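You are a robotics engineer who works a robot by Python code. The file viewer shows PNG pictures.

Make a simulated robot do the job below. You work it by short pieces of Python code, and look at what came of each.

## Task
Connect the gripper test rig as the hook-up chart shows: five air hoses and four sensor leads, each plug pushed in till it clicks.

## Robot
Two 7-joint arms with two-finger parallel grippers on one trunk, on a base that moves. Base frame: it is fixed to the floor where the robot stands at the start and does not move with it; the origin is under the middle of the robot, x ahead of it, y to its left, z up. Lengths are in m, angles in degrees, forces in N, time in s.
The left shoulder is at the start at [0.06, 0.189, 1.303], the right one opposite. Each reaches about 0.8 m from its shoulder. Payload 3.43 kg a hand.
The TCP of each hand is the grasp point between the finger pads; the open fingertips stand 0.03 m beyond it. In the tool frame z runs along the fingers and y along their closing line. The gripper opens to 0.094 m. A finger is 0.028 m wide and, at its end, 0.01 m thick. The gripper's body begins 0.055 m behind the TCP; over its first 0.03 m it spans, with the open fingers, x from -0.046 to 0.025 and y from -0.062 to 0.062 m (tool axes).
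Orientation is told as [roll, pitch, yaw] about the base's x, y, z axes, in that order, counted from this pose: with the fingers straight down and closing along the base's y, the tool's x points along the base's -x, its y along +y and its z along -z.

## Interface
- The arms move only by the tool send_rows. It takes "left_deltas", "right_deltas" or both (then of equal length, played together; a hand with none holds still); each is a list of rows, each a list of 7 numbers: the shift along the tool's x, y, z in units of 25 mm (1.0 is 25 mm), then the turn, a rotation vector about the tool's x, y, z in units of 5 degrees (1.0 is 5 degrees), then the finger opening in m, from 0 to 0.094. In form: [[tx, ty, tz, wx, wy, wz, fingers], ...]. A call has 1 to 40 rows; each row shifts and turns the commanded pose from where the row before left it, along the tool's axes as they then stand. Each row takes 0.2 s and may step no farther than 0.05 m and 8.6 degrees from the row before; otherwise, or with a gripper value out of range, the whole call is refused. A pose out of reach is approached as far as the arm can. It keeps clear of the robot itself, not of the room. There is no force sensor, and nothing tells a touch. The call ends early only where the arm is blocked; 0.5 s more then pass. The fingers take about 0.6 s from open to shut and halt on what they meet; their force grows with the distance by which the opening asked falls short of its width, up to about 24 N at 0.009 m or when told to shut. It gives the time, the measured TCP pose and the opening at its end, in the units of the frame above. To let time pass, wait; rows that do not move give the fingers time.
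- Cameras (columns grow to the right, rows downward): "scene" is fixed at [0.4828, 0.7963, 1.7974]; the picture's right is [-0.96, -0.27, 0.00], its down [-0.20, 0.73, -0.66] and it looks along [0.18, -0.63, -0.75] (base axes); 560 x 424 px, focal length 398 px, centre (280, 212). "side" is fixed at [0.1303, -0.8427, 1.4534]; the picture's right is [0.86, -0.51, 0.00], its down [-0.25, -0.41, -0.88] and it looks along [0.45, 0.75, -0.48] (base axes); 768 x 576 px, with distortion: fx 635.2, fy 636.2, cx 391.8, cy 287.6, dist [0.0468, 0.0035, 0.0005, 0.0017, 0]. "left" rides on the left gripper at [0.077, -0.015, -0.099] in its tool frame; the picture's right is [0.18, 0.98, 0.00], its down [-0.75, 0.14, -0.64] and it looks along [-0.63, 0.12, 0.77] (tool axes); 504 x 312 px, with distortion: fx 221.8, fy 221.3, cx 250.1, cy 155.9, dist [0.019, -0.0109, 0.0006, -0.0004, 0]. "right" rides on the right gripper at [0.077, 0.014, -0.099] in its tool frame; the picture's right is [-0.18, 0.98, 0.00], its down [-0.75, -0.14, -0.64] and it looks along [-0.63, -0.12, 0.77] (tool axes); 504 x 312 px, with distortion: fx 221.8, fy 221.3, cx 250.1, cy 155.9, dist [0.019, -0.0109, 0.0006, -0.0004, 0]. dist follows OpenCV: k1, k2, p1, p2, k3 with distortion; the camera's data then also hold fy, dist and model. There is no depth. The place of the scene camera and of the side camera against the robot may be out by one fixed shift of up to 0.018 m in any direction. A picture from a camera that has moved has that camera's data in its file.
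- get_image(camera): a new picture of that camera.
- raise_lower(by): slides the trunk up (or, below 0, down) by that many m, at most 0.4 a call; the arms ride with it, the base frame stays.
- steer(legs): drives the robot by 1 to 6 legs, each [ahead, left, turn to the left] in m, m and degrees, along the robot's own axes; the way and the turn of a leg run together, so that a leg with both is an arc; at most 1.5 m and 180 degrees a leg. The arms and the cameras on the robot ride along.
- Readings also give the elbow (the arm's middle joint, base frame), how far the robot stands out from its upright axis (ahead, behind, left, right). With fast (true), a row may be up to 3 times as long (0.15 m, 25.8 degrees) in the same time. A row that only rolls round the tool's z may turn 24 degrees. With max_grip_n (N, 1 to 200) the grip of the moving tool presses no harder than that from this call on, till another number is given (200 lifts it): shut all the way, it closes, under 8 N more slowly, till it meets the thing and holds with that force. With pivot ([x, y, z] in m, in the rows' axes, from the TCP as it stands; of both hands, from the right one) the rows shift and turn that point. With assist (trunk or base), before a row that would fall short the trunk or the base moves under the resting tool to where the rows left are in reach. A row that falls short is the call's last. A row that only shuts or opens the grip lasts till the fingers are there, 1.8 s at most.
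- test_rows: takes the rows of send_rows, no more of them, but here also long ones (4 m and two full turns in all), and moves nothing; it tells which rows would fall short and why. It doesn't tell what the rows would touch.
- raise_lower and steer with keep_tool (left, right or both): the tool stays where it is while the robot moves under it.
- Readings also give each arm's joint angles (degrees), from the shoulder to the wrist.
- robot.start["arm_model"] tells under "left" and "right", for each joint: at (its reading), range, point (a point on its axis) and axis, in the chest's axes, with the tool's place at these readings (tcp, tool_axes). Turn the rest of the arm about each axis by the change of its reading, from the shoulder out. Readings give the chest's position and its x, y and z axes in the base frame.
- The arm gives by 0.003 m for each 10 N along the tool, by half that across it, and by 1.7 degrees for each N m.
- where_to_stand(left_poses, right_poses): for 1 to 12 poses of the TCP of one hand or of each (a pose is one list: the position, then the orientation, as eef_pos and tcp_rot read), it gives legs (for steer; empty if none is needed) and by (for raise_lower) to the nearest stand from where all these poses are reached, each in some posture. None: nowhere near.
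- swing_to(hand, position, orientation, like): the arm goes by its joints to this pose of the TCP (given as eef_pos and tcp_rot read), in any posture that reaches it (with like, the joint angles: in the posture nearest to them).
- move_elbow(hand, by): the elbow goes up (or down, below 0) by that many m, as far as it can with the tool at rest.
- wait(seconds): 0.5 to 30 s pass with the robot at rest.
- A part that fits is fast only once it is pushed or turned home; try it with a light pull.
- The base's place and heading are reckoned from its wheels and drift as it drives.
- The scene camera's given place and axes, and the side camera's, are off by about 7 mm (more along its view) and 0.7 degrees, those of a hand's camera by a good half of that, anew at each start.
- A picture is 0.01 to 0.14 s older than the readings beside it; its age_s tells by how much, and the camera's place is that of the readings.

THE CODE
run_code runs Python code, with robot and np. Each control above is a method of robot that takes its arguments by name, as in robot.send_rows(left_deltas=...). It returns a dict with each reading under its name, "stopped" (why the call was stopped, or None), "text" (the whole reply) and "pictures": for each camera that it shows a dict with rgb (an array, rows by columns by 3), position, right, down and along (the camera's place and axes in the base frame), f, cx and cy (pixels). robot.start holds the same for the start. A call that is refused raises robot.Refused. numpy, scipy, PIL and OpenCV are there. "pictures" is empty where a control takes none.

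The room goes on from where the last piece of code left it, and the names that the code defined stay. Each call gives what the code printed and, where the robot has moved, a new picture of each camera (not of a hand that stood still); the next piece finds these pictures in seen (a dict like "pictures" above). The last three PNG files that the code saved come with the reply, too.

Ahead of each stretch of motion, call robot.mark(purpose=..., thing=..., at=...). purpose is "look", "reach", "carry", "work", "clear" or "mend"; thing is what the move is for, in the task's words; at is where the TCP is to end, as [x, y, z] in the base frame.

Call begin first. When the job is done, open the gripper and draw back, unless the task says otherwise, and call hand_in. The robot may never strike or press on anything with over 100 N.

Request:
begin()

```text
The code runs in /workdir/runs/start0.
time_s: 0.0
left_eef_pos: [0.4121, 0.0451, 1.2334]
left_tcp_rot: [-0.1, 0.1, 0.0]
left_opening: 0.0939
left_joint angles: [-22.3, 19.4, 4.1, 106.0, 0.0, 50.6, 22.3]
left_elbow: [0.1979, 0.1345, 1.5843]
right_eef_pos: [0.3338, -0.245, 1.2495]
right_tcp_rot: [0.0, 0.0, -0.1]
right_opening: 0.0944
right_joint angles: [11.5, -2.2, 11.8, 122.6, 0.0, 47.9, -11.5]
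right_elbow: [0.1128, -0.2016, 1.6123]
trunk travel left (down, up): [-0.875, 0.115]
robot x, y, heading: [-0.0015, -0.0005, -0.1]
stands out: [0.463, 0.23, 0.274, 0.307]
chest position: [0.0008, -0.0009, 1.3033]
chest axes: [[1.0, 0.0, -0.0011], [0.0, 1.0, 0.0005], [0.0011, -0.0005, 1.0]]
at 0 s; pictures: scene, right, left, side
```

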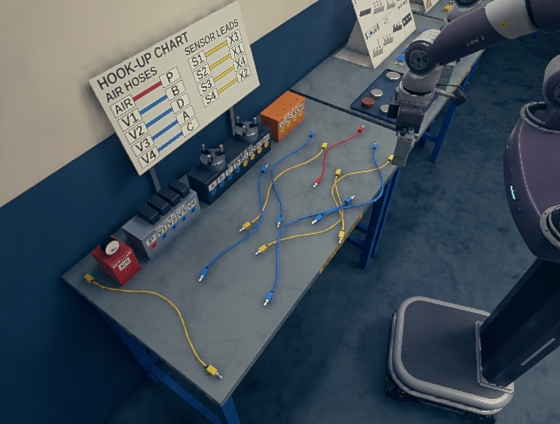

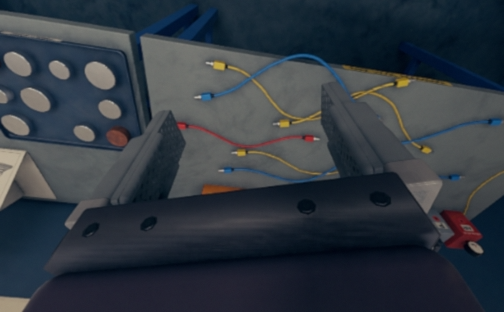

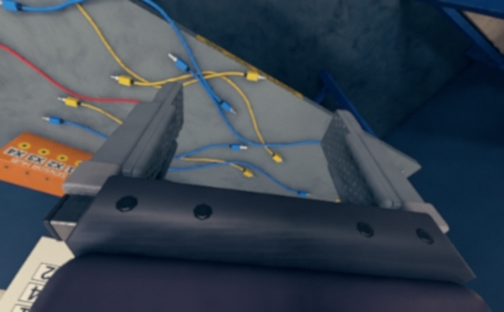

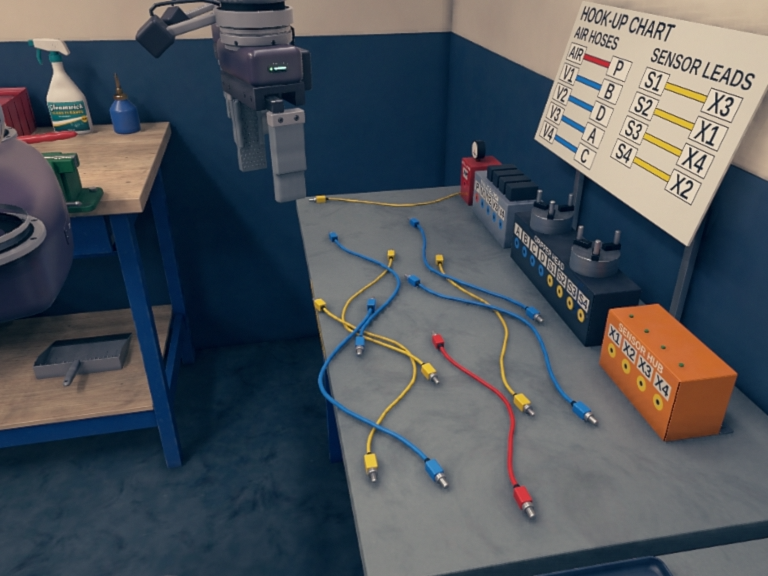

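```python
import cv2, json
from PIL import Image
print(robot.start.keys())
for k,v in robot.start.items():
    if k not in ('pictures','text'): print(k, v)
P=robot.start['pictures']
for k,v in P.items():
    print(k,{a:(b if a!='rgb' else b.shape) for a,b in v.items()})
def crop(pic,box,s,name):
    im=pic['rgb'] if isinstance(pic,dict) else pic
    x0,y0,x1,y1=box
    c=cv2.resize(im[y0:y1,x0:x1],None,fx=s,fy=s,interpolation=cv2.INTER_CUBIC)
    Image.fromarray(c).save(name)
crop(P['scene'],(50,0,420,400),3.5,'a.png')
crop(P['side'],(440,0,768,460),3,'b.png')
crop(P['side'],(280,170,640,540),3.5,'c.png')
print([m for m in dir(robot) if not m.startswith('_')])
```

```text
dict_keys(['stopped', 'text', 'time_s', 'left_eef_pos', 'left_tcp_rot', 'left_opening', 'left_joint angles', 'left_elbow', 'right_eef_pos', 'right_tcp_rot', 'right_opening', 'right_joint angles', 'right_elbow', 'trunk travel left (down, up)', 'robot x, y, heading', 'stands out', 'chest position', 'chest axes', 'pictures', 'arm_model'])
stopped None
time_s 0.0
left_eef_pos [0.4121, 0.0451, 1.2334]
left_tcp_rot [-0.1, 0.1, 0.0]
left_opening 0.0939
left_joint angles [-22.3, 19.4, 4.1, 106.0, 0.0, 50.6, 22.3]
left_elbow [0.1979, 0.1345, 1.5843]
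right_eef_pos [0.3338, -0.245, 1.2495]
right_tcp_rot [0.0, 0.0, -0.1]
right_opening 0.0944
right_joint angles [11.5, -2.2, 11.8, 122.6, 0.0, 47.9, -11.5]
right_elbow [0.1128, -0.2016, 1.6123]
trunk travel left (down, up) [-0.875, 0.115]
robot x, y, heading [-0.0015, -0.0005, -0.1]
stands out [0.463, 0.23, 0.274, 0.307]
chest position [0.0008, -0.0009, 1.3033]
chest axes [[1.0, 0.0, -0.0011], [0.0, 1.0, 0.0005], [0.0011, -0.0005, 1.0]]
arm_model {'left': {'at': [-22.27, 19.37, 4.07, 105.99, -0.01, 50.57, 22.27], 'range': [[-129.0, 129.0], [-18.0, 155.0], [-26.0, 95.0], [2.0, 147.0], [-164.0, 164.0], [-115.0, 55.0], [-172.0, 172.0]], 'point': [[0.0587, 0.1894, -0.0996], [0.0586, 0.1895, 0.0004], [0.1072, 0.1696, 0.1502], [0.1949, 0.1337, 0.2822], [0.2772, 0.1, 0.2541], [0.4088, 0.0461, 0.1374], [0.4089, 0.0461, 0.0674]], 'axis': [[-0.0011, 0.0005, 1.0], [0.3789, 0.9254, -0.0001], [0.3789, 0.9254, -0.0001], [0.3789, 0.9254, -0.0001], [-0.7155, 0.293, 0.6342], [0.379, 0.9254, 0.0], [-0.0012, 0.0005, 1.0]], 'slides': [False, False, False, False, False, False, False], 'tcp': [0.409, 0.046, -0.0676], 'tool_axes': [[-1.0, 0.0, -0.0012], [0.0, 1.0, -0.0005], [0.0012, -0.0005, -1.0]]}, 'right': {'at': [11.46, -2.23, 11.78, 122.58, -0.01, 47.86, -11.47], 'range': [[-129.0, 129.0], [-18.0, 155.0], [-26.0, 95.0], [2.0, 147.0], [-164.0, 164.0], [-115.0, 55.0], [-172.0, 172.0]], 'point': [[0.0587, -0.1882, -0.0994], [0.0586, -0.1882, 0.0006], [0.0524, -0.1869, 0.1592], [0.1116, -0.1988, 0.3101], [0.1973, -0.2162, 0.2778], [0.3311, -0.2434, 0.1546], [0.3312, -0.2434, 0.0846]], 'axis': [[0.0011, -0.0005, -1.0], [0.1988, 0.98, -0.0003], [0.1988, 0.98, -0.0003], [0.1988, 0.98, -0.0003], [0.7274, -0.1477, -0.6701], [0.1987, 0.9801, -0.0004], [0.0011, -0.0006, -1.0]], 'slides': [False, False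, False, False, False, False, False], 'tcp': [0.3313, -0.2435, -0.0504], 'tool_axes': [[-1.0, -0.0001, -0.0011], [-0.0001, 1.0, -0.0006], [0.0011, -0.0006, -1.0]]}}
scene {'position': array([0.4828, 0.7963, 1.7974]), 'right': array([-0.963 , -0.2694,  0.    ]), 'down': array([-0.203 ,  0.7257, -0.6574]), 'along': array([ 0.1771, -0.6331, -0.7535]), 'f': 398.3, 'cx': 280.0, 'cy': 212.0, 'age_s': 0.098, 'rgb': (424, 560, 3)}
right {'position': array([ 0.2566, -0.2302,  1.3489]), 'right': array([1.823e-01, 9.832e-01, 1.000e-04]), 'down': array([ 0.7546, -0.14  ,  0.6411]), 'along': array([ 0.6303, -0.1167, -0.7675]), 'f': 221.8, 'cx': 250.1, 'cy': 155.9, 'fy': 221.3, 'dist': array([ 0.019 , -0.0109,  0.0006, -0.0004,  0.    ]), 'model': 'radial', 'age_s': 0.033, 'rgb': (312, 504, 3)}
left {'position': array([0.334 , 0.0302, 1.3336]), 'right': array([-1.848e-01,  9.828e-01,  6.000e-04]), 'down': array([0.7549, 0.1416, 0.6403]), 'along': array([ 0.6292,  0.1188, -0.7681]), 'f': 221.8, 'cx': 250.1, 'cy': 155.9, 'fy': 221.3, 'dist': array([ 0.019 , -0.0109,  0.0006, -0.0004,  0.    ]), 'model': 'radial', 'age_s': 0.027, 'rgb': (312, 504, 3)}
side {'position': array([ 0.1303, -0.8427,  1.4534]), 'right': array([ 0.8605, -0.5094,  0.    ]), 'down': array([-0.2456, -0.415 , -0.8761]), 'along': array([ 0.4463,  0.7539, -0.4822]), 'f': 635.2, 'cx': 391.8, 'cy': 287.6, 'fy': 636.2, 'dist': array([0.0468, 0.0035, 0.0005, 0.0017, 0.    ]), 'model': 'radial', 'age_s': 0.082, 'rgb': (576, 768, 3)}
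['Refused', 'start']
at 0 s; pictures: a.png, b.png, c.png
```

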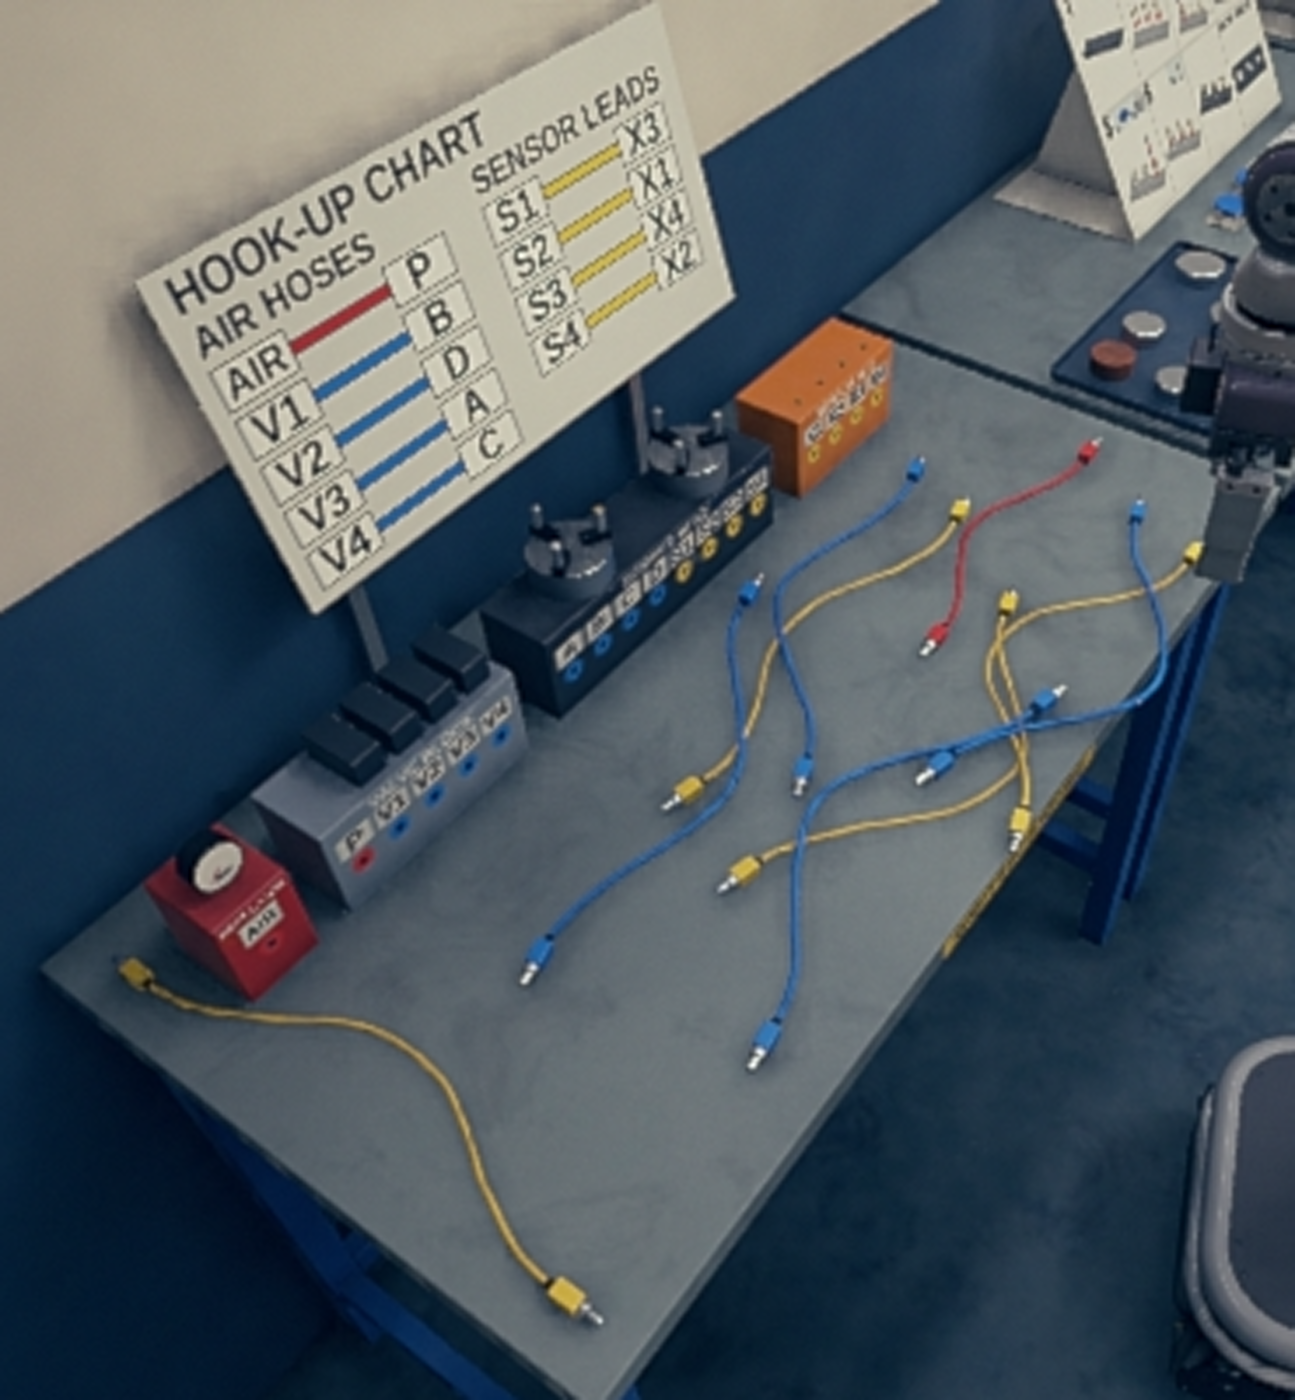

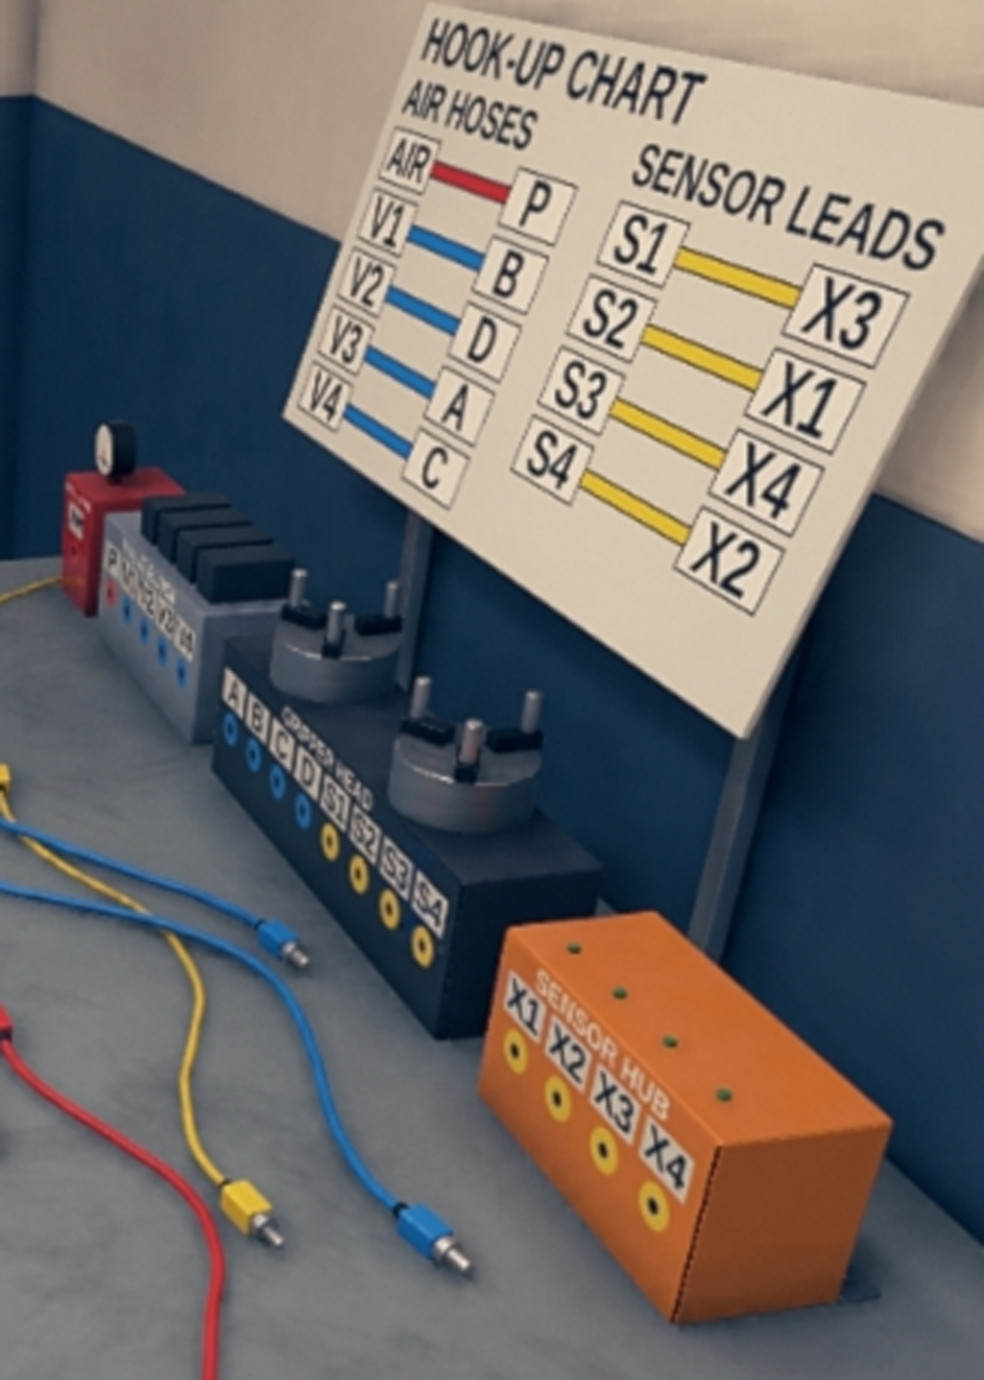

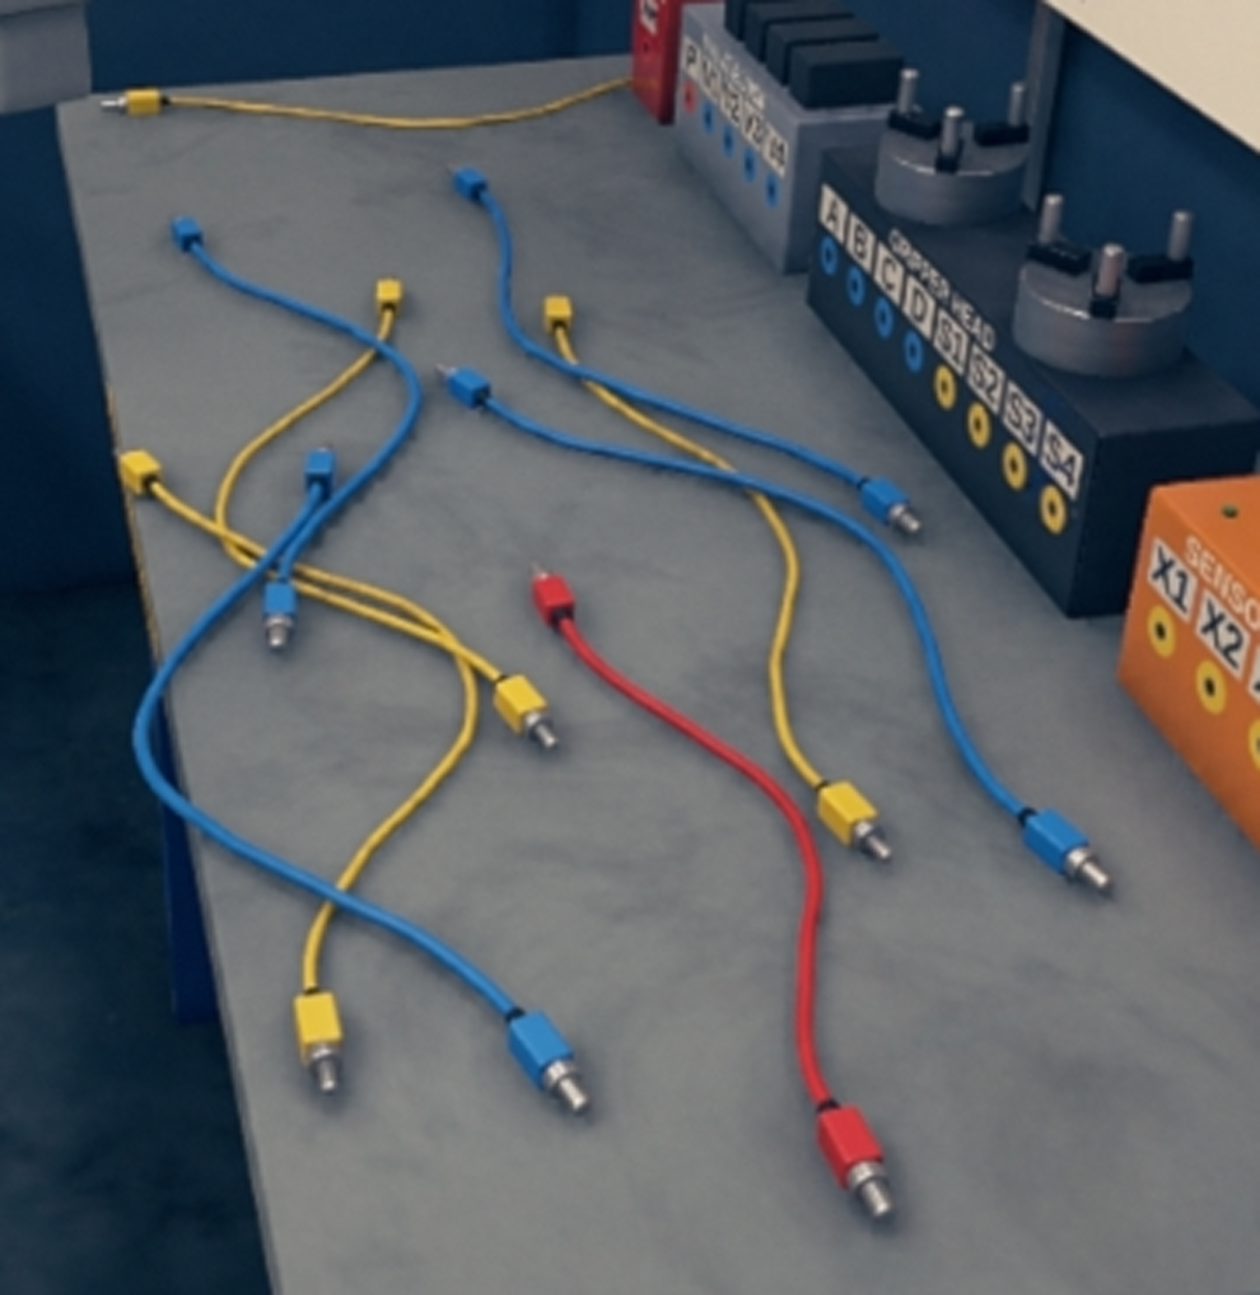

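```python
from scipy.spatial.transform import Rotation as Rot
from scipy.optimize import least_squares
np.set_printoptions(precision=4,suppress=True,linewidth=160)
def camK(p):
    return np.array([[p['f'],0,p['cx']],[0,p.get('fy',p['f']),p['cy']],[0,0,1.]]), np.array(p.get('dist',np.zeros(5)),float)
def camR(p):
    M=np.array([p['right'],p['down'],p['along']],float)
    u,s,vt=np.linalg.svd(M); return u@vt
def proj(p,X):
    X=np.atleast_2d(np.array(X,float)); K,d=camK(p)
    c=(X-p['position'])@camR(p).T
    x=c[:,0]/c[:,2]; y=c[:,1]/c[:,2]; r2=x*x+y*y
    k=1+d[0]*r2+d[1]*r2**2+d[4]*r2**3
    xd=x*k+2*d[2]*x*y+d[3]*(r2+2*x*x); yd=y*k+d[2]*(r2+2*y*y)+2*d[3]*x*y
    return np.stack([K[0,0]*xd+K[0,2],K[1,1]*yd+K[1,2]],1)
def ray(p,uv):
    K,d=camK(p)
    n=cv2.undistortPointsIter(np.array([[uv]],float),K,d,None,None,(cv2.TERM_CRITERIA_COUNT|cv2.TERM_CRITERIA_EPS,50,1e-10))[0,0]
    v=camR(p).T@np.array([n[0],n[1],1.]); return np.array(p['position'],float),v/np.linalg.norm(v)
def tri(obs):
    A=np.zeros((3,3));b=np.zeros(3);rs=[ray(p,uv) for p,uv in obs]
    for o,v in rs:
        M=np.eye(3)-np.outer(v,v);A+=M;b+=M@o
    X=np.linalg.solve(A,b)
    return X,[float(np.linalg.norm(np.cross(X-o,v))) for o,v in rs]
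def onz(p,uv,z):
    o,v=ray(p,uv); return o+v*(z-o[2])/v[2]
def gridcrop(pic,box,s,name,step=10,marks=None):
    im=pic['rgb'] if isinstance(pic,dict) else pic
    x0,y0,x1,y1=box
    c=cv2.resize(im[y0:y1,x0:x1],None,fx=s,fy=s,interpolation=cv2.INTER_CUBIC).copy()
    if step:
        for x in range((x0//step+1)*step,x1,step):
            X=int((x-x0+.5)*s); cv2.line(c,(X,0),(X,8),(255,255,255),1); cv2.putText(c,str(x),(X-12,20),0,.35,(255,255,255),1)
        for y in range((y0//step+1)*step,y1,step):
            Y=int((y-y0+.5)*s); cv2.line(c,(0,Y),(8,Y),(255,255,255),1); cv2.putText(c,str(y),(10,Y+4),0,.35,(255,255,255),1)
    if marks is not None:
        for u,v in marks:
            X=int(round((u-x0+.5)*s-.5));Y=int(round((v-y0+.5)*s-.5))
            cv2.drawMarker(c,(X,Y),(255,0,255),cv2.MARKER_CROSS,9,1)
    if name: Image.fromarray(c).save(name)
    return c
# points read from the enlarged crops
def A_(x,y): return (50+(x+.5)/3.5-.5,(y+.5)/3.5-.5)
def B_(x,y): return (440+(x+.5)/3-.5,(y+.5)/3-.5)
def C_(x,y): return (280+(x+.5)/3.5-.5,170+(y+.5)/3.5-.5)
pts={'AIR':(A_(272,943),C_(647,48)),'P':(A_(364,860),C_(690,97)),'V1':(A_(399,826),C_(709,119)),'V2':(A_(434,795),C_(728,140)),'V3':(A_(467,765),C_(749,164)),'V4':(A_(501,735),C_(772,189)),
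'A':(A_(573,671),C_(829,255)),'B':(A_(602,645),C_(855,286)),'C':(A_(630,620),C_(883,318)),'D':(A_(657,596),C_(913,351)),'S1':(A_(684,572),C_(945,386)),'S2':(A_(709,549),C_(979,425)),'S3':(A_(734,527),C_(1014,466)),'S4':(A_(758,505),C_(1053,509)),
'X1':(A_(814,455),B_(515,1051)),'X2':(A_(836,436),B_(557,1098)),'X3':(A_(857,416),B_(603,1150)),'X4':(A_(877,398),B_(653,1206)),
'r1':(A_(936,636),C_(553,597)),'r2':(A_(1088,452),C_(848,1140)),
'b1a':(A_(541,951),C_(470,183)),'b1b':(A_(749,592),C_(882,497)),
'b2a':(A_(804,770),C_(468,386)),'b2b':(A_(916,468),C_(1055,840)),
'b3a':(A_(767,1035),C_(186,232)),'b3b':(A_(1044,701),C_(280,600)),
'b4a':(A_(939,765),C_(319,466)),'b4b':(A_(1137,512),C_(540,1043)),
'y1a':(A_(689,790),C_(557,310)),'y1b':(A_(960,511),C_(846,810)),
'y2a':(A_(745,871),C_(389,294)),'y2b':(A_(1010,603),C_(519,701)),
'y3a':(A_(1020,821),C_(139,469)),'y3b':(A_(1193,553),C_(318,1018)),
'y4a':(A_(566,1298),C_(143,102))}
for k,(a,b) in pts.items():
    X,e=tri([(P['scene'],a),(P['side'],b)]); print(k,X,np.round(e,4))
gridcrop(P['right'],(160,40,504,260),4,'a.png',20)
gridcrop(P['left'],(0,0,344,220),4,'b.png',20)
```

```text
AIR [1.0311 0.3483 0.9194] [0.0115 0.0115]
P [1.0013 0.2594 0.9181] [0.0112 0.0112]
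V1 [0.9891 0.222  0.9182] [0.0103 0.0103]
V2 [0.9758 0.1856 0.9189] [0.0104 0.0104]
V3 [0.9634 0.1487 0.9185] [0.0102 0.0102]
V4 [0.95   0.1102 0.9186] [0.0104 0.0104]
A [0.92   0.0224 0.9172] [0.0102 0.0102]
B [ 0.907  -0.0152  0.9166] [0.0099 0.0099]
C [ 0.8941 -0.0526  0.9163] [0.0098 0.0098]
D [ 0.8813 -0.0899  0.9162] [0.0099 0.0099]
S1 [ 0.8679 -0.1278  0.9166] [0.0101 0.0101]
S2 [ 0.8553 -0.1657  0.9161] [0.0097 0.0097]
S3 [ 0.8418 -0.2032  0.9159] [0.0096 0.0096]
S4 [ 0.8288 -0.2412  0.9161] [0.0094 0.0094]
X1 [ 0.7967 -0.3345  0.9153] [0.0092 0.0092]
X2 [ 0.7833 -0.3719  0.9154] [0.0094 0.0094]
X3 [ 0.7699 -0.4102  0.9159] [0.0088 0.0088]
X4 [ 0.7572 -0.4477  0.9156] [0.0087 0.0087]
r1 [ 0.6244 -0.1398  0.8811] [0.0078 0.0078]
r2 [ 0.5262 -0.4573  0.8814] [0.0073 0.0073]
b1a [0.846  0.2831 0.8841] [0.0091 0.0091]
b1b [ 0.8114 -0.1515  0.8822] [0.0087 0.0087]
b2a [0.6992 0.0522 0.8823] [0.0081 0.0081]
b2b [ 0.6969 -0.3819  0.8816] [0.0072 0.0072]
b3a [0.6554 0.3084 0.8854] [0.0073 0.0073]
b3b [ 0.5134 -0.0805  0.884 ] [0.0075 0.0075]
b4a [0.5882 0.0175 0.8835] [0.0075 0.0075]
b4b [ 0.4634 -0.3694  0.8817] [0.0064 0.0064]
y1a [0.7883 0.0998 0.8842] [0.0098 0.0098]
y1b [ 0.6389 -0.326   0.8808] [0.0078 0.0078]
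y2a [0.717  0.1686 0.8842] [0.0092 0.0092]
y2b [ 0.5653 -0.2006  0.883 ] [0.0076 0.0076]
y3a [0.5095 0.0611 0.8843] [0.0061 0.0061]
y3b [ 0.4025 -0.3194  0.8822] [0.0062 0.0062]
y4a [0.7266 0.5256 0.8849] [0.0081 0.0081]
at 0 s; pictures: a.png, b.png
```

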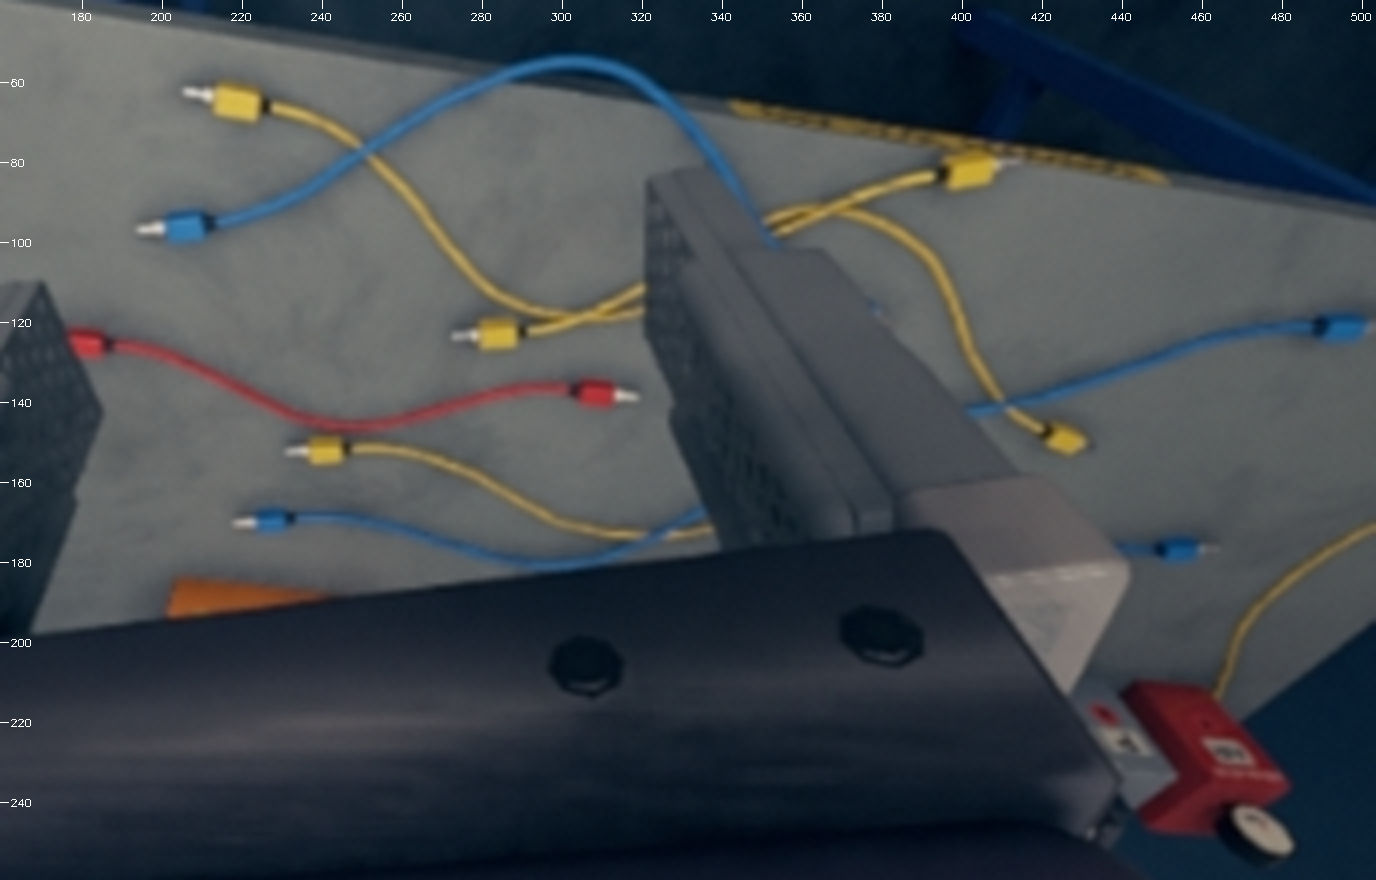

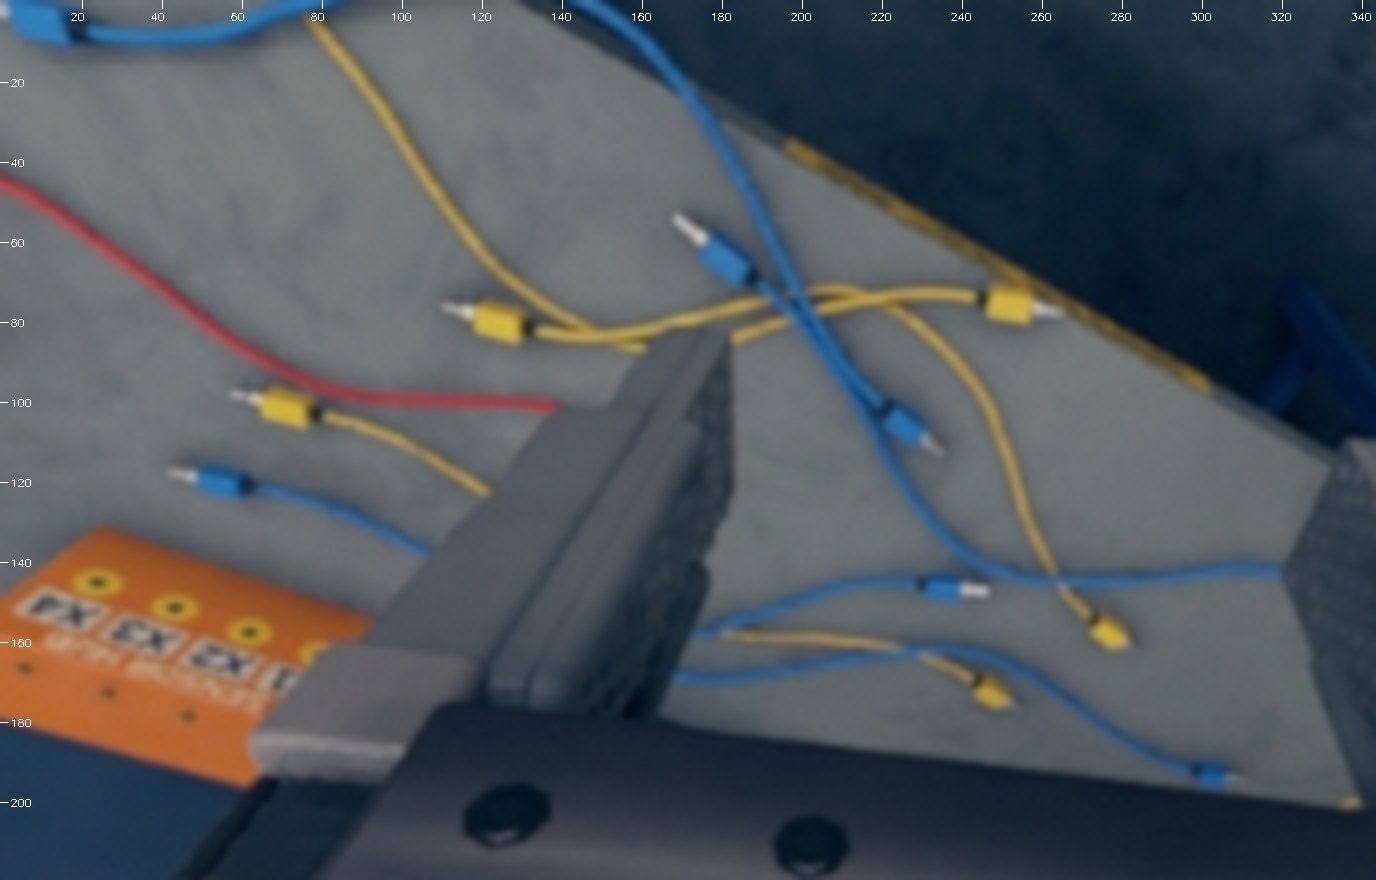

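```python
def R_(x,y): return (160+(x+.5)/4-.5,40+(y+.5)/4-.5)
def L_(x,y): return ((x+.5)/4-.5,(y+.5)/4-.5)
obs0=[]
for k,(a,b) in pts.items():
    obs0+= [('scene',k,a),('side',k,b)]
for k,v in dict(y3b=(238,103),b4b=(185,227),r1=(597,394),y2b=(498,334),y1b=(326,451),b2b=(271,521),y3a=(970,171),y2a=(1065,438),b3a=(1345,327),b1a=(1183,550),P=(1105,715),AIR=(1207,724)).items(): obs0.append(('right',k,R_(*v)))
for k,v in dict(y2b=(498,322),y3a=(1010,305),b3b=(727,261),b4a=(904,425),y1b=(286,408),b2b=(220,482),b2a=(943,589),y2a=(1109,633),y1a=(990,692),b1a=(1214,776),X4=(98,582),X3=(175,607),X2=(249,632)).items(): obs0.append(('left',k,L_(*v)))
def corr(p,c):
    q=dict(p); R=camR(p)
    q['position']=np.array(p['position'])+R.T@c[:3]
    R2=Rot.from_rotvec(c[3:]).as_matrix()@R
    q['right'],q['down'],q['along']=R2
    return q
cams=['scene','side','left','right']
socks=['AIR','P','V1','V2','V3','V4','A','B','C','D','S1','S2','S3','S4','X1','X2','X3','X4']
plugs=[k for k in pts if k not in socks]
X0={k:tri([(P['scene'],a),(P['side'],b)])[0] for k,(a,b) in pts.items()}
names=list(X0)
def unpack(x):
    C={c:x[6*i:6*i+6] for i,c in enumerate(cams)}
    X={k:x[26+3*i:29+3*i] for i,k in enumerate(names)}
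    return C,X,x[24],x[25]
def res(x):
    C,X,zp,zs=unpack(x); Q={c:corr(P[c],C[c]) for c in cams}; r=[]
    for c,k,uv in obs0: r+=list((proj(Q[c],X[k])[0]-uv)/0.4)
    for c in cams:
        s=(0.009,0.007) if c in('scene','side') else (0.0025,0.0045)
        r+=list(C[c][:3]/s[0])+list(C[c][3:]/s[1])
    r+=[(X[k][2]-zp)/0.0007 for k in plugs]+[(X[k][2]-zs)/0.0002 for k in socks]
    return np.array(r)
x0=np.concatenate([np.zeros(24),[0.883,0.917]]+[X0[k] for k in names])
s=least_squares(res,x0); C0,X1,zp,zs=unpack(s.x)
print(s.cost,len(s.fun),zp,zs)
for c in cams: print(c,C0[c][:3]*1000,np.degrees(C0[c][3:]))
Q0={c:corr(P[c],C0[c]) for c in cams}
S=np.array([X1[k] for k in socks]); u_,s_,vt=np.linalg.svd(S[:,:2]-S[:,:2].mean(0)); U=np.r_[vt[0],0]; U*=np.sign(U[1]); V=np.array([U[1],-U[0],0]); O=X1['D'].copy()
print('U',U,'V',V,'yaw',np.degrees(np.arctan2(V[1],V[0])))
def uvz(X): X=np.array(X); return np.array([(X-O)@U,(X-O)@V,X[2]])
for k in names: print(k,X1[k],uvz(X1[k]))
print('robot',uvz([0,0,0]))
```

```text
29.29980606303116 249 0.8719857302729409 0.906920555710775
scene [10.9946  5.1402 -8.6655] [-0.0505  0.4868 -0.1885]
side [-7.7972 11.7969  3.5379] [0.1653 0.3149 0.058 ]
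left [-1.962   0.7712  0.7399] [ 0.1405  0.3066 -0.1682]
right [ 1.1364  0.5021 -0.5728] [-0.0346  0.1279  0.2101]
U [ 0.3259  0.9454 -0.    ] V [ 0.9454 -0.3259  0.    ] yaw -19.017807487046305
AIR [1.0267 0.3544 0.9069] [ 0.4671 -0.0007  0.9069]
P [0.9964 0.2646 0.9069] [ 0.3724 -0.0001  0.9069]
V1 [0.9838 0.227  0.9069] [0.3328 0.0002 0.9069]
V2 [0.9708 0.1904 0.907 ] [ 0.2939 -0.0002  0.907 ]
V3 [0.9582 0.1531 0.907 ] [0.2545 0.0001 0.907 ]
V4 [0.9449 0.1144 0.907 ] [0.2136 0.0001 0.907 ]
A [0.9143 0.0256 0.9069] [0.1197 0.0001 0.9069]
B [ 0.9009 -0.0123  0.9069] [ 0.0795 -0.0002  0.9069]
C [ 0.8879 -0.0501  0.9069] [ 0.0395 -0.0002  0.9069]
D [ 0.8752 -0.0875  0.9069] [0.     0.     0.9069]
S1 [ 0.8622 -0.1255  0.9069] [-0.0401  0.0001  0.9069]
S2 [ 0.8492 -0.1636  0.9069] [-0.0804  0.0002  0.9069]
S3 [ 0.8356 -0.2014  0.9069] [-0.1206 -0.0003  0.9069]
S4 [ 0.8228 -0.2393  0.9069] [-0.1606 -0.      0.9069]
X1 [ 0.7904 -0.3332  0.9069] [-0.2599 -0.0001  0.9069]
X2 [ 0.7773 -0.3708  0.9069] [-0.2997 -0.0002  0.9069]
X3 [ 0.7641 -0.4087  0.9069] [-0.3398 -0.0003  0.9069]
X4 [ 0.7513 -0.4463  0.9069] [-0.3796 -0.0002  0.9069]
r1 [ 0.6164 -0.1403  0.8715] [-0.1342 -0.2275  0.8715]
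r2 [ 0.5195 -0.4576  0.8722] [-0.4658 -0.2157  0.8722]
b1a [0.8393 0.2885 0.872 ] [ 0.3438 -0.1564  0.872 ]
b1b [ 0.805  -0.1496  0.872 ] [-0.0815 -0.0461  0.872 ]
b2a [0.6917 0.0534 0.8716] [ 0.0734 -0.2193  0.8716]
b2b [ 0.6903 -0.3802  0.8716] [-0.3369 -0.0794  0.8716]
b3a [0.6468 0.3111 0.872 ] [ 0.3024 -0.3458  0.872 ]
b3b [ 0.5051 -0.0817  0.8726] [-0.1151 -0.3518  0.8726]
b4a [0.5795 0.0163 0.8722] [ 0.0018 -0.3134  0.8722]
b4b [ 0.4557 -0.3704  0.8722] [-0.4042 -0.3044  0.8722]
y1a [0.7813 0.1012 0.8723] [ 0.1478 -0.1503  0.8723]
y1b [ 0.6317 -0.3257  0.8717] [-0.3045 -0.1525  0.8717]
y2a [0.7097 0.1702 0.872 ] [ 0.1897 -0.2404  0.872 ]
y2b [ 0.5583 -0.2004  0.8722] [-0.21   -0.2628  0.8722]
y3a [0.5009 0.0612 0.872 ] [ 0.0187 -0.4024  0.872 ]
y3b [ 0.3943 -0.3214  0.8725] [-0.3778 -0.3784  0.8725]
y4a [0.7187 0.5312 0.8713] [ 0.5339 -0.3495  0.8713]
robot [-0.2025 -0.8559  0.    ]
at 0 s; pictures: none, as the robot has not moved
```

```python
def xyz(u,v,z): return np.array([O[0],O[1],0])+u*U+v*V+np.array([0,0,z])
def t2(a,b): 
    X,e=tri([(Q0['scene'],a),(Q0['side'],b)]); return uvz(X),np.round(e,4)
for k,(a,b) in {'chart BL':(A_(314,612),B_(283,414)),'chart BR':(A_(735,298),B_(747,738)),'chart TL':(A_(137,282),B_(428,4)),
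 'hub top front left':(A_(797,426),B_(507,929)),'hub top front right':(A_(892,342),B_(720,1147)),'hub top back right':(A_(836,319),B_(892,1122)),'hub bottom fl':(A_(799,497),B_(479,1091)),
 'head top fr':(A_(771,448),B_(465,885)),'head bottom fl':(A_(558,714),B_(212,768)),
 'chuck2 front pin':(A_(683,441),B_(471,724)),'chuck1 front pin':(A_(562,538),B_(337,604)),'gauge':(A_(214,866),B_(103,447)),
 'valve4 top fr':(A_(470,669),B_(210,562)),'table FL':((222,404),(296,200))}.items(): print(k,*t2(a,b))
for nm,c,uv in [('table FR','side',(363,575)),('table front','side',(330,400)),('table front','scene',(300,300)),('table BL','scene',(62,277)),('table BR','scene',(291,91)),('y4b','scene',A_(134,972))]:
    print(nm,uvz(onz(Q0[c],uv,0.863 if nm!='y4b' else 0.872)))
for z in (0.25,0.3,0.35):
  print(z,[onz(Q0['scene'],uv,z) for uv in [(397,312),(387,375),(410,297),(505,415)]])
im=robot.get_image(camera='side'); print(im.keys()); 
gridcrop(P['side'],(350,430,550,530),7,'a.png',10)
gridcrop(P['side'],(0,0,330,340),3.5,'b.png',20)
gridcrop(P['scene'],(360,0,560,424),3,'c.png',20)
```

```text
chart BL [0.2883 0.0874 1.0644] [0. 0.]
chart BR [-0.2526  0.0889  1.0623] [0.001 0.001]
chart TL [0.2872 0.1528 1.322 ] [0.0005 0.0005]
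hub top front left [-0.2316  0.0014  0.959 ] [0.0003 0.0003]
hub top front right [-0.4082  0.0008  0.9604] [0.0004 0.0004]
hub top back right [-0.4095  0.0746  0.9627] [0.0007 0.0007]
hub bottom fl [-0.2349  0.0017  0.8655] [0.0009 0.0009]
head top fr [-0.1877  0.0018  0.9591] [0.0003 0.0003]
head bottom fl [0.1437 0.0019 0.8677] [0.0022 0.0022]
chuck2 front pin [-0.1014  0.0403  1.0055] [0.0012 0.0012]
chuck1 front pin [0.0701 0.0387 1.009 ] [0.0012 0.0012]
gauge [0.47   0.019  0.9925] [0.0005 0.0005]
valve4 top fr [0.217  0.0135 0.9856] [0.0014 0.0014]
table FL [ 0.5733 -0.4102  0.8556] [0.0019 0.0019]
table FR [-0.5256 -0.4114  0.863 ]
table front [-0.2395 -0.4135  0.863 ]
table front [ 0.2629 -0.4169  0.863 ]
table BL [0.575  0.1604 0.863 ]
table BR [-0.5465  0.1529  0.863 ]
y4b [0.5368 0.0929 0.872 ]
0.25 [array([ 0.2216, -0.0887,  0.25  ]), array([0.2355, 0.1858, 0.25  ]), array([ 0.1734, -0.1757,  0.25  ]), array([-0.1826,  0.2135,  0.25  ])]
0.3 [array([ 0.2296, -0.0599,  0.3   ]), array([0.243 , 0.2057, 0.3   ]), array([ 0.183 , -0.1442,  0.3   ]), array([-0.1616,  0.2325,  0.3   ])]
0.35 [array([ 0.2376, -0.0312,  0.35  ]), array([0.2506, 0.2256, 0.35  ]), array([ 0.1925, -0.1126,  0.35  ]), array([-0.1405,  0.2515,  0.35  ])]
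dict_keys(['stopped', 'text', 'taken', 'pictures'])
at 0 s; pictures: a.png, b.png, c.png
```

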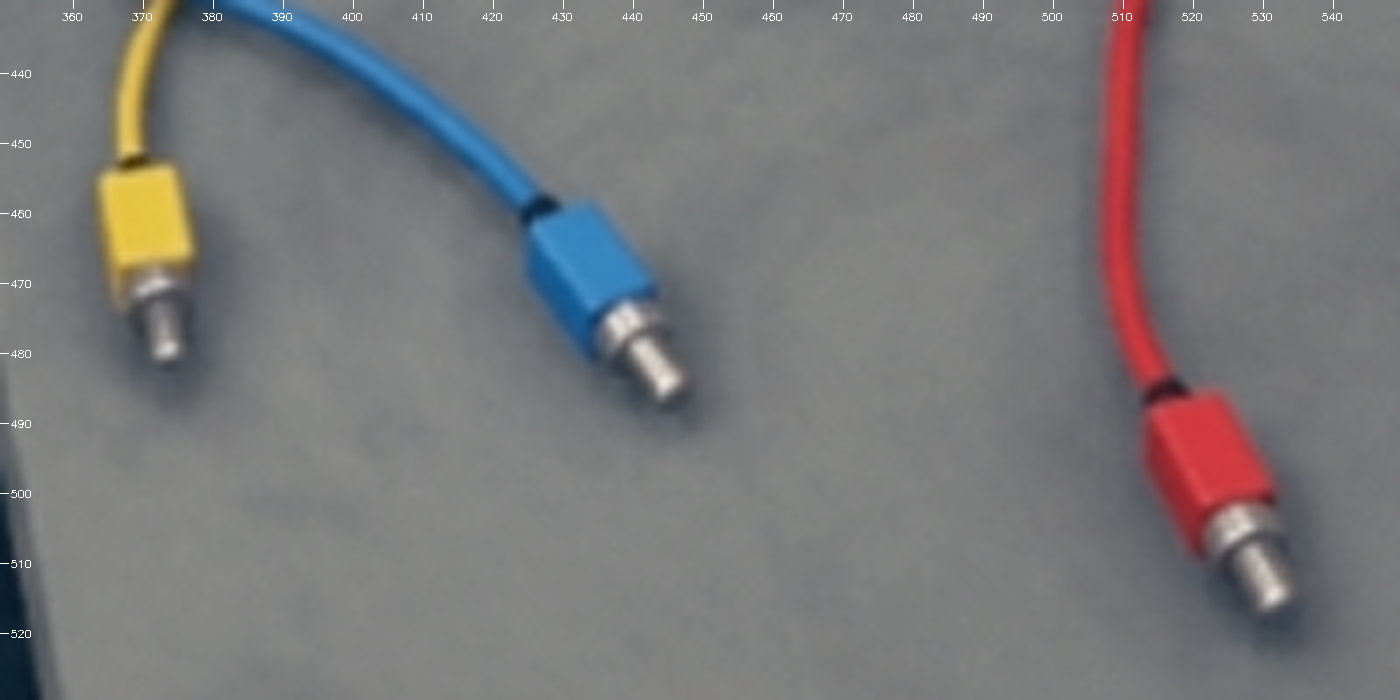

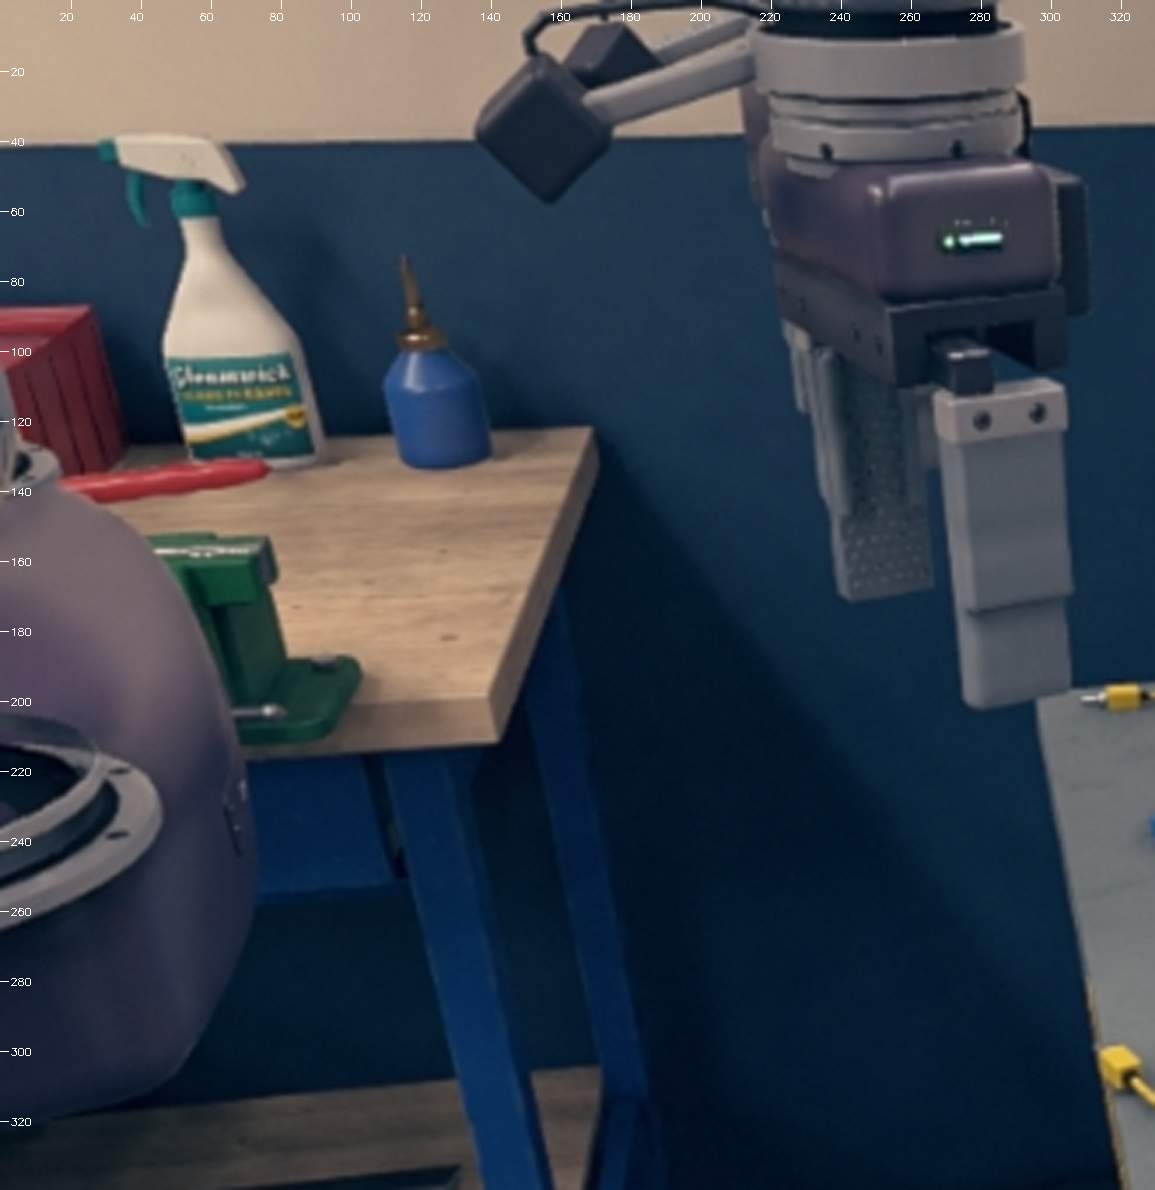

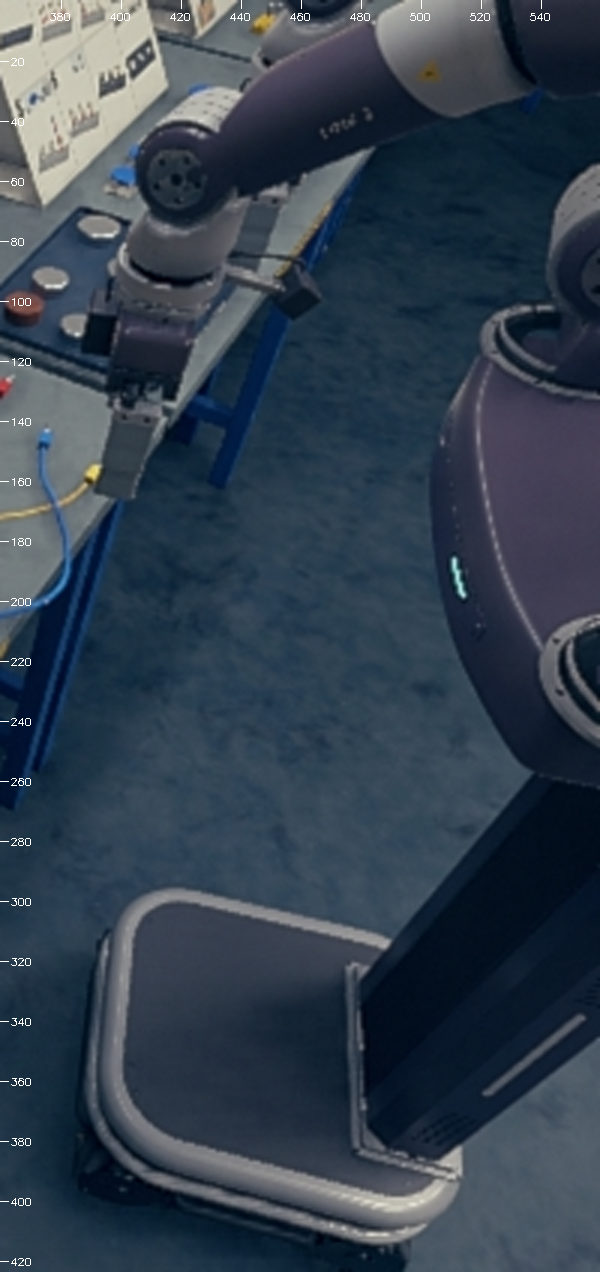

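```python
AM=robot.start['arm_model']
RD=np.diag([-1.,1,-1])
def rpy2R(r): return Rot.from_euler('xyz',r,degrees=True).as_matrix()@RD
def R2rpy(R): return Rot.from_matrix(R@RD.T).as_euler('xyz',degrees=True)
def fk(h,q,allp=False):
    m=AM[h]; R=np.eye(3); t=np.zeros(3); ps=[]
    for i in range(7):
        a=np.array(m['axis'][i]); a=a/np.linalg.norm(a); p=np.array(m['point'][i])
        ps.append(R@p+t)
        Ri=Rot.from_rotvec(a*np.radians(q[i]-m['at'][i])).as_matrix()
        t=t+R@(p-Ri@p); R=R@Ri
    p=R@np.array(m['tcp'])+t; Rt=R@np.array(m['tool_axes']).T
    return (p,Rt,ps) if allp else (p,Rt)
def ik(h,p,R,q0,w=0.0002):
    rg=np.array(AM[h]['range']); q0=np.clip(q0,rg[:,0]+1e-3,rg[:,1]-1e-3)
    def f(q):
        a,b=fk(h,q); return np.r_[(a-p),0.3*Rot.from_matrix(b@R.T).as_rotvec(),w*np.radians(q-q0)]
    s=least_squares(f,q0,bounds=(rg[:,0],rg[:,1]),x_scale=50,max_nfev=60)
    return s.x,np.linalg.norm(s.fun[:6])
def Rtool(yaw,tilt): # pin heading yaw (deg), fingers lean forward by tilt
    return Rot.from_euler('z',yaw,degrees=True).as_matrix()@Rot.from_euler('y',-tilt,degrees=True).as_matrix()@RD
print(Rtool(0,20))
# plug headings (table frame: 0 = into the sockets, +90 = left) from the scene camera pin tips
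tips=dict(r1=(923,655),r2=(1101,439),b1a=(525,983),b1b=(760,576),b2a=(800,794),b2b=(925,453),b3a=(753,1067),b3b=(1064,688),b4a=(919,783),b4b=(1139,497),y1a=(664,807),y1b=(971,495),y2a=(720,892),y2b=(1011,586),y3a=(1015,850))
HD={}
for k,t in tips.items():
    d=uvz(onz(Q0['scene'],A_(*t),0.872))-uvz(X1[k]); HD[k]=np.degrees(np.arctan2(d[0],d[1])); print(k,round(HD[k]),np.round(np.linalg.norm(d),4),end=' | ')
HD['y3b']=-95;HD['y4a']=175
import time
def chk(h,ub,vb,zc,u,v,z,yaw,tilt):
    p=np.array([v-vb,u-ub,z-zc]); R=Rtool(yaw,tilt)
    sh=np.array(AM[h]['point'][1]); w=p-R[:,2]*0.205-sh; az=np.degrees(np.arctan2(w[1],w[0])); sg=1 if h=='left' else -1
    q0=np.array([sg*az,50,20,70,0,35,yaw-az if True else 0]); 
    best=None
    for s7 in (1,-1):
        q0[6]=s7*((yaw-az+180)%360-180)
        q,e=ik(h,p,R,q0)
        if best is None or e<best[1]: best=(q,e)
        if e<1e-3: break
    return best
t0=time.time()
for tilt in (0,20):
  for zc in (1.3,1.2):
    print('\ntilt',tilt,'zc',zc)
    for h,k in [('left','AIR'),('right','P'),('left','V1'),('right','D'),('right','B')]:
        q,e=chk(h,0.17,-0.60,zc,uvz(X1[k])[0],-0.025,0.93,0,tilt); print(h,k,np.round(q),round(e,4))
print(time.time()-t0)
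```

```text
[[-0.9397  0.      0.342 ]
 [ 0.      1.      0.    ]
 [-0.342   0.     -0.9397]]
r1 97 0.0303 | r2 -93 0.0297 | b1a 107 0.0289 | b1b -77 0.0259 | b2a 117 0.0278 | b2b -75 0.0308 | b3a 102 0.0276 | b3b -107 0.0267 | b4a 83 0.0286 | b4b -69 0.0259 | y1a 78 0.028 | y1b -82 0.0286 | y2a 84 0.0289 | y2b -66 0.0259 | y3a 111 0.0297 | 
tilt 0 zc 1.3
left AIR [ 12.  77.  11.  48.  -0.  44. -12.] 0.0
right P [-37. 101. -12.  28.   0.  55.  37.] 0.0643
left V1 [-3. 74. 13. 52. -0. 41.  3.] 0.0
right D [-2. 74. 13. 52.  0. 41.  2.] 0.0
right B [-11.  77.  11.  48.   0.  43.  11.] 0.0

tilt 0 zc 1.2
left AIR [ 12.  63.   9.  60.  -0.  48. -12.] 0.0
right P [-37.  86. -12.  43.   0.  55.  37.] 0.0592
left V1 [-3. 60. 12. 62. -0. 46.  3.] 0.0
right D [-2. 59. 12. 62.  0. 46.  2.] 0.0
right B [-11.  62.   9.  61.   0.  48.  11.] 0.0

tilt 20 zc 1.3
left AIR [ 14.  59.  35.  56.  22.  12. -35.] 0.0
right P [-41. 107. -12.  20. -17.  49.  50.] 0.0219
left V1 [ -3.  59.  31.  63. -10.   7.  13.] 0.0
right D [-2. 59. 30. 64. -7.  6.  9.] 0.0
right B [-12.  57.  40.  52. -19.  13.  31.] 0.0

tilt 20 zc 1.2
left AIR [ 14.  46.  26.  73.  17.  16. -29.] 0.0
right P [-41.  93. -12.  29. -16.  55.  48.] 0.0054
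left V1 [-3. 45. 27. 76. -6. 13.  9.] 0.0
right D [-2. 44. 27. 76. -4. 12.  6.] 0.0
right B [-12.  44.  31.  70. -15.  16.  26.] 0.0
3.1214847564697266
at 0 s; pictures: none, as the robot has not moved
```

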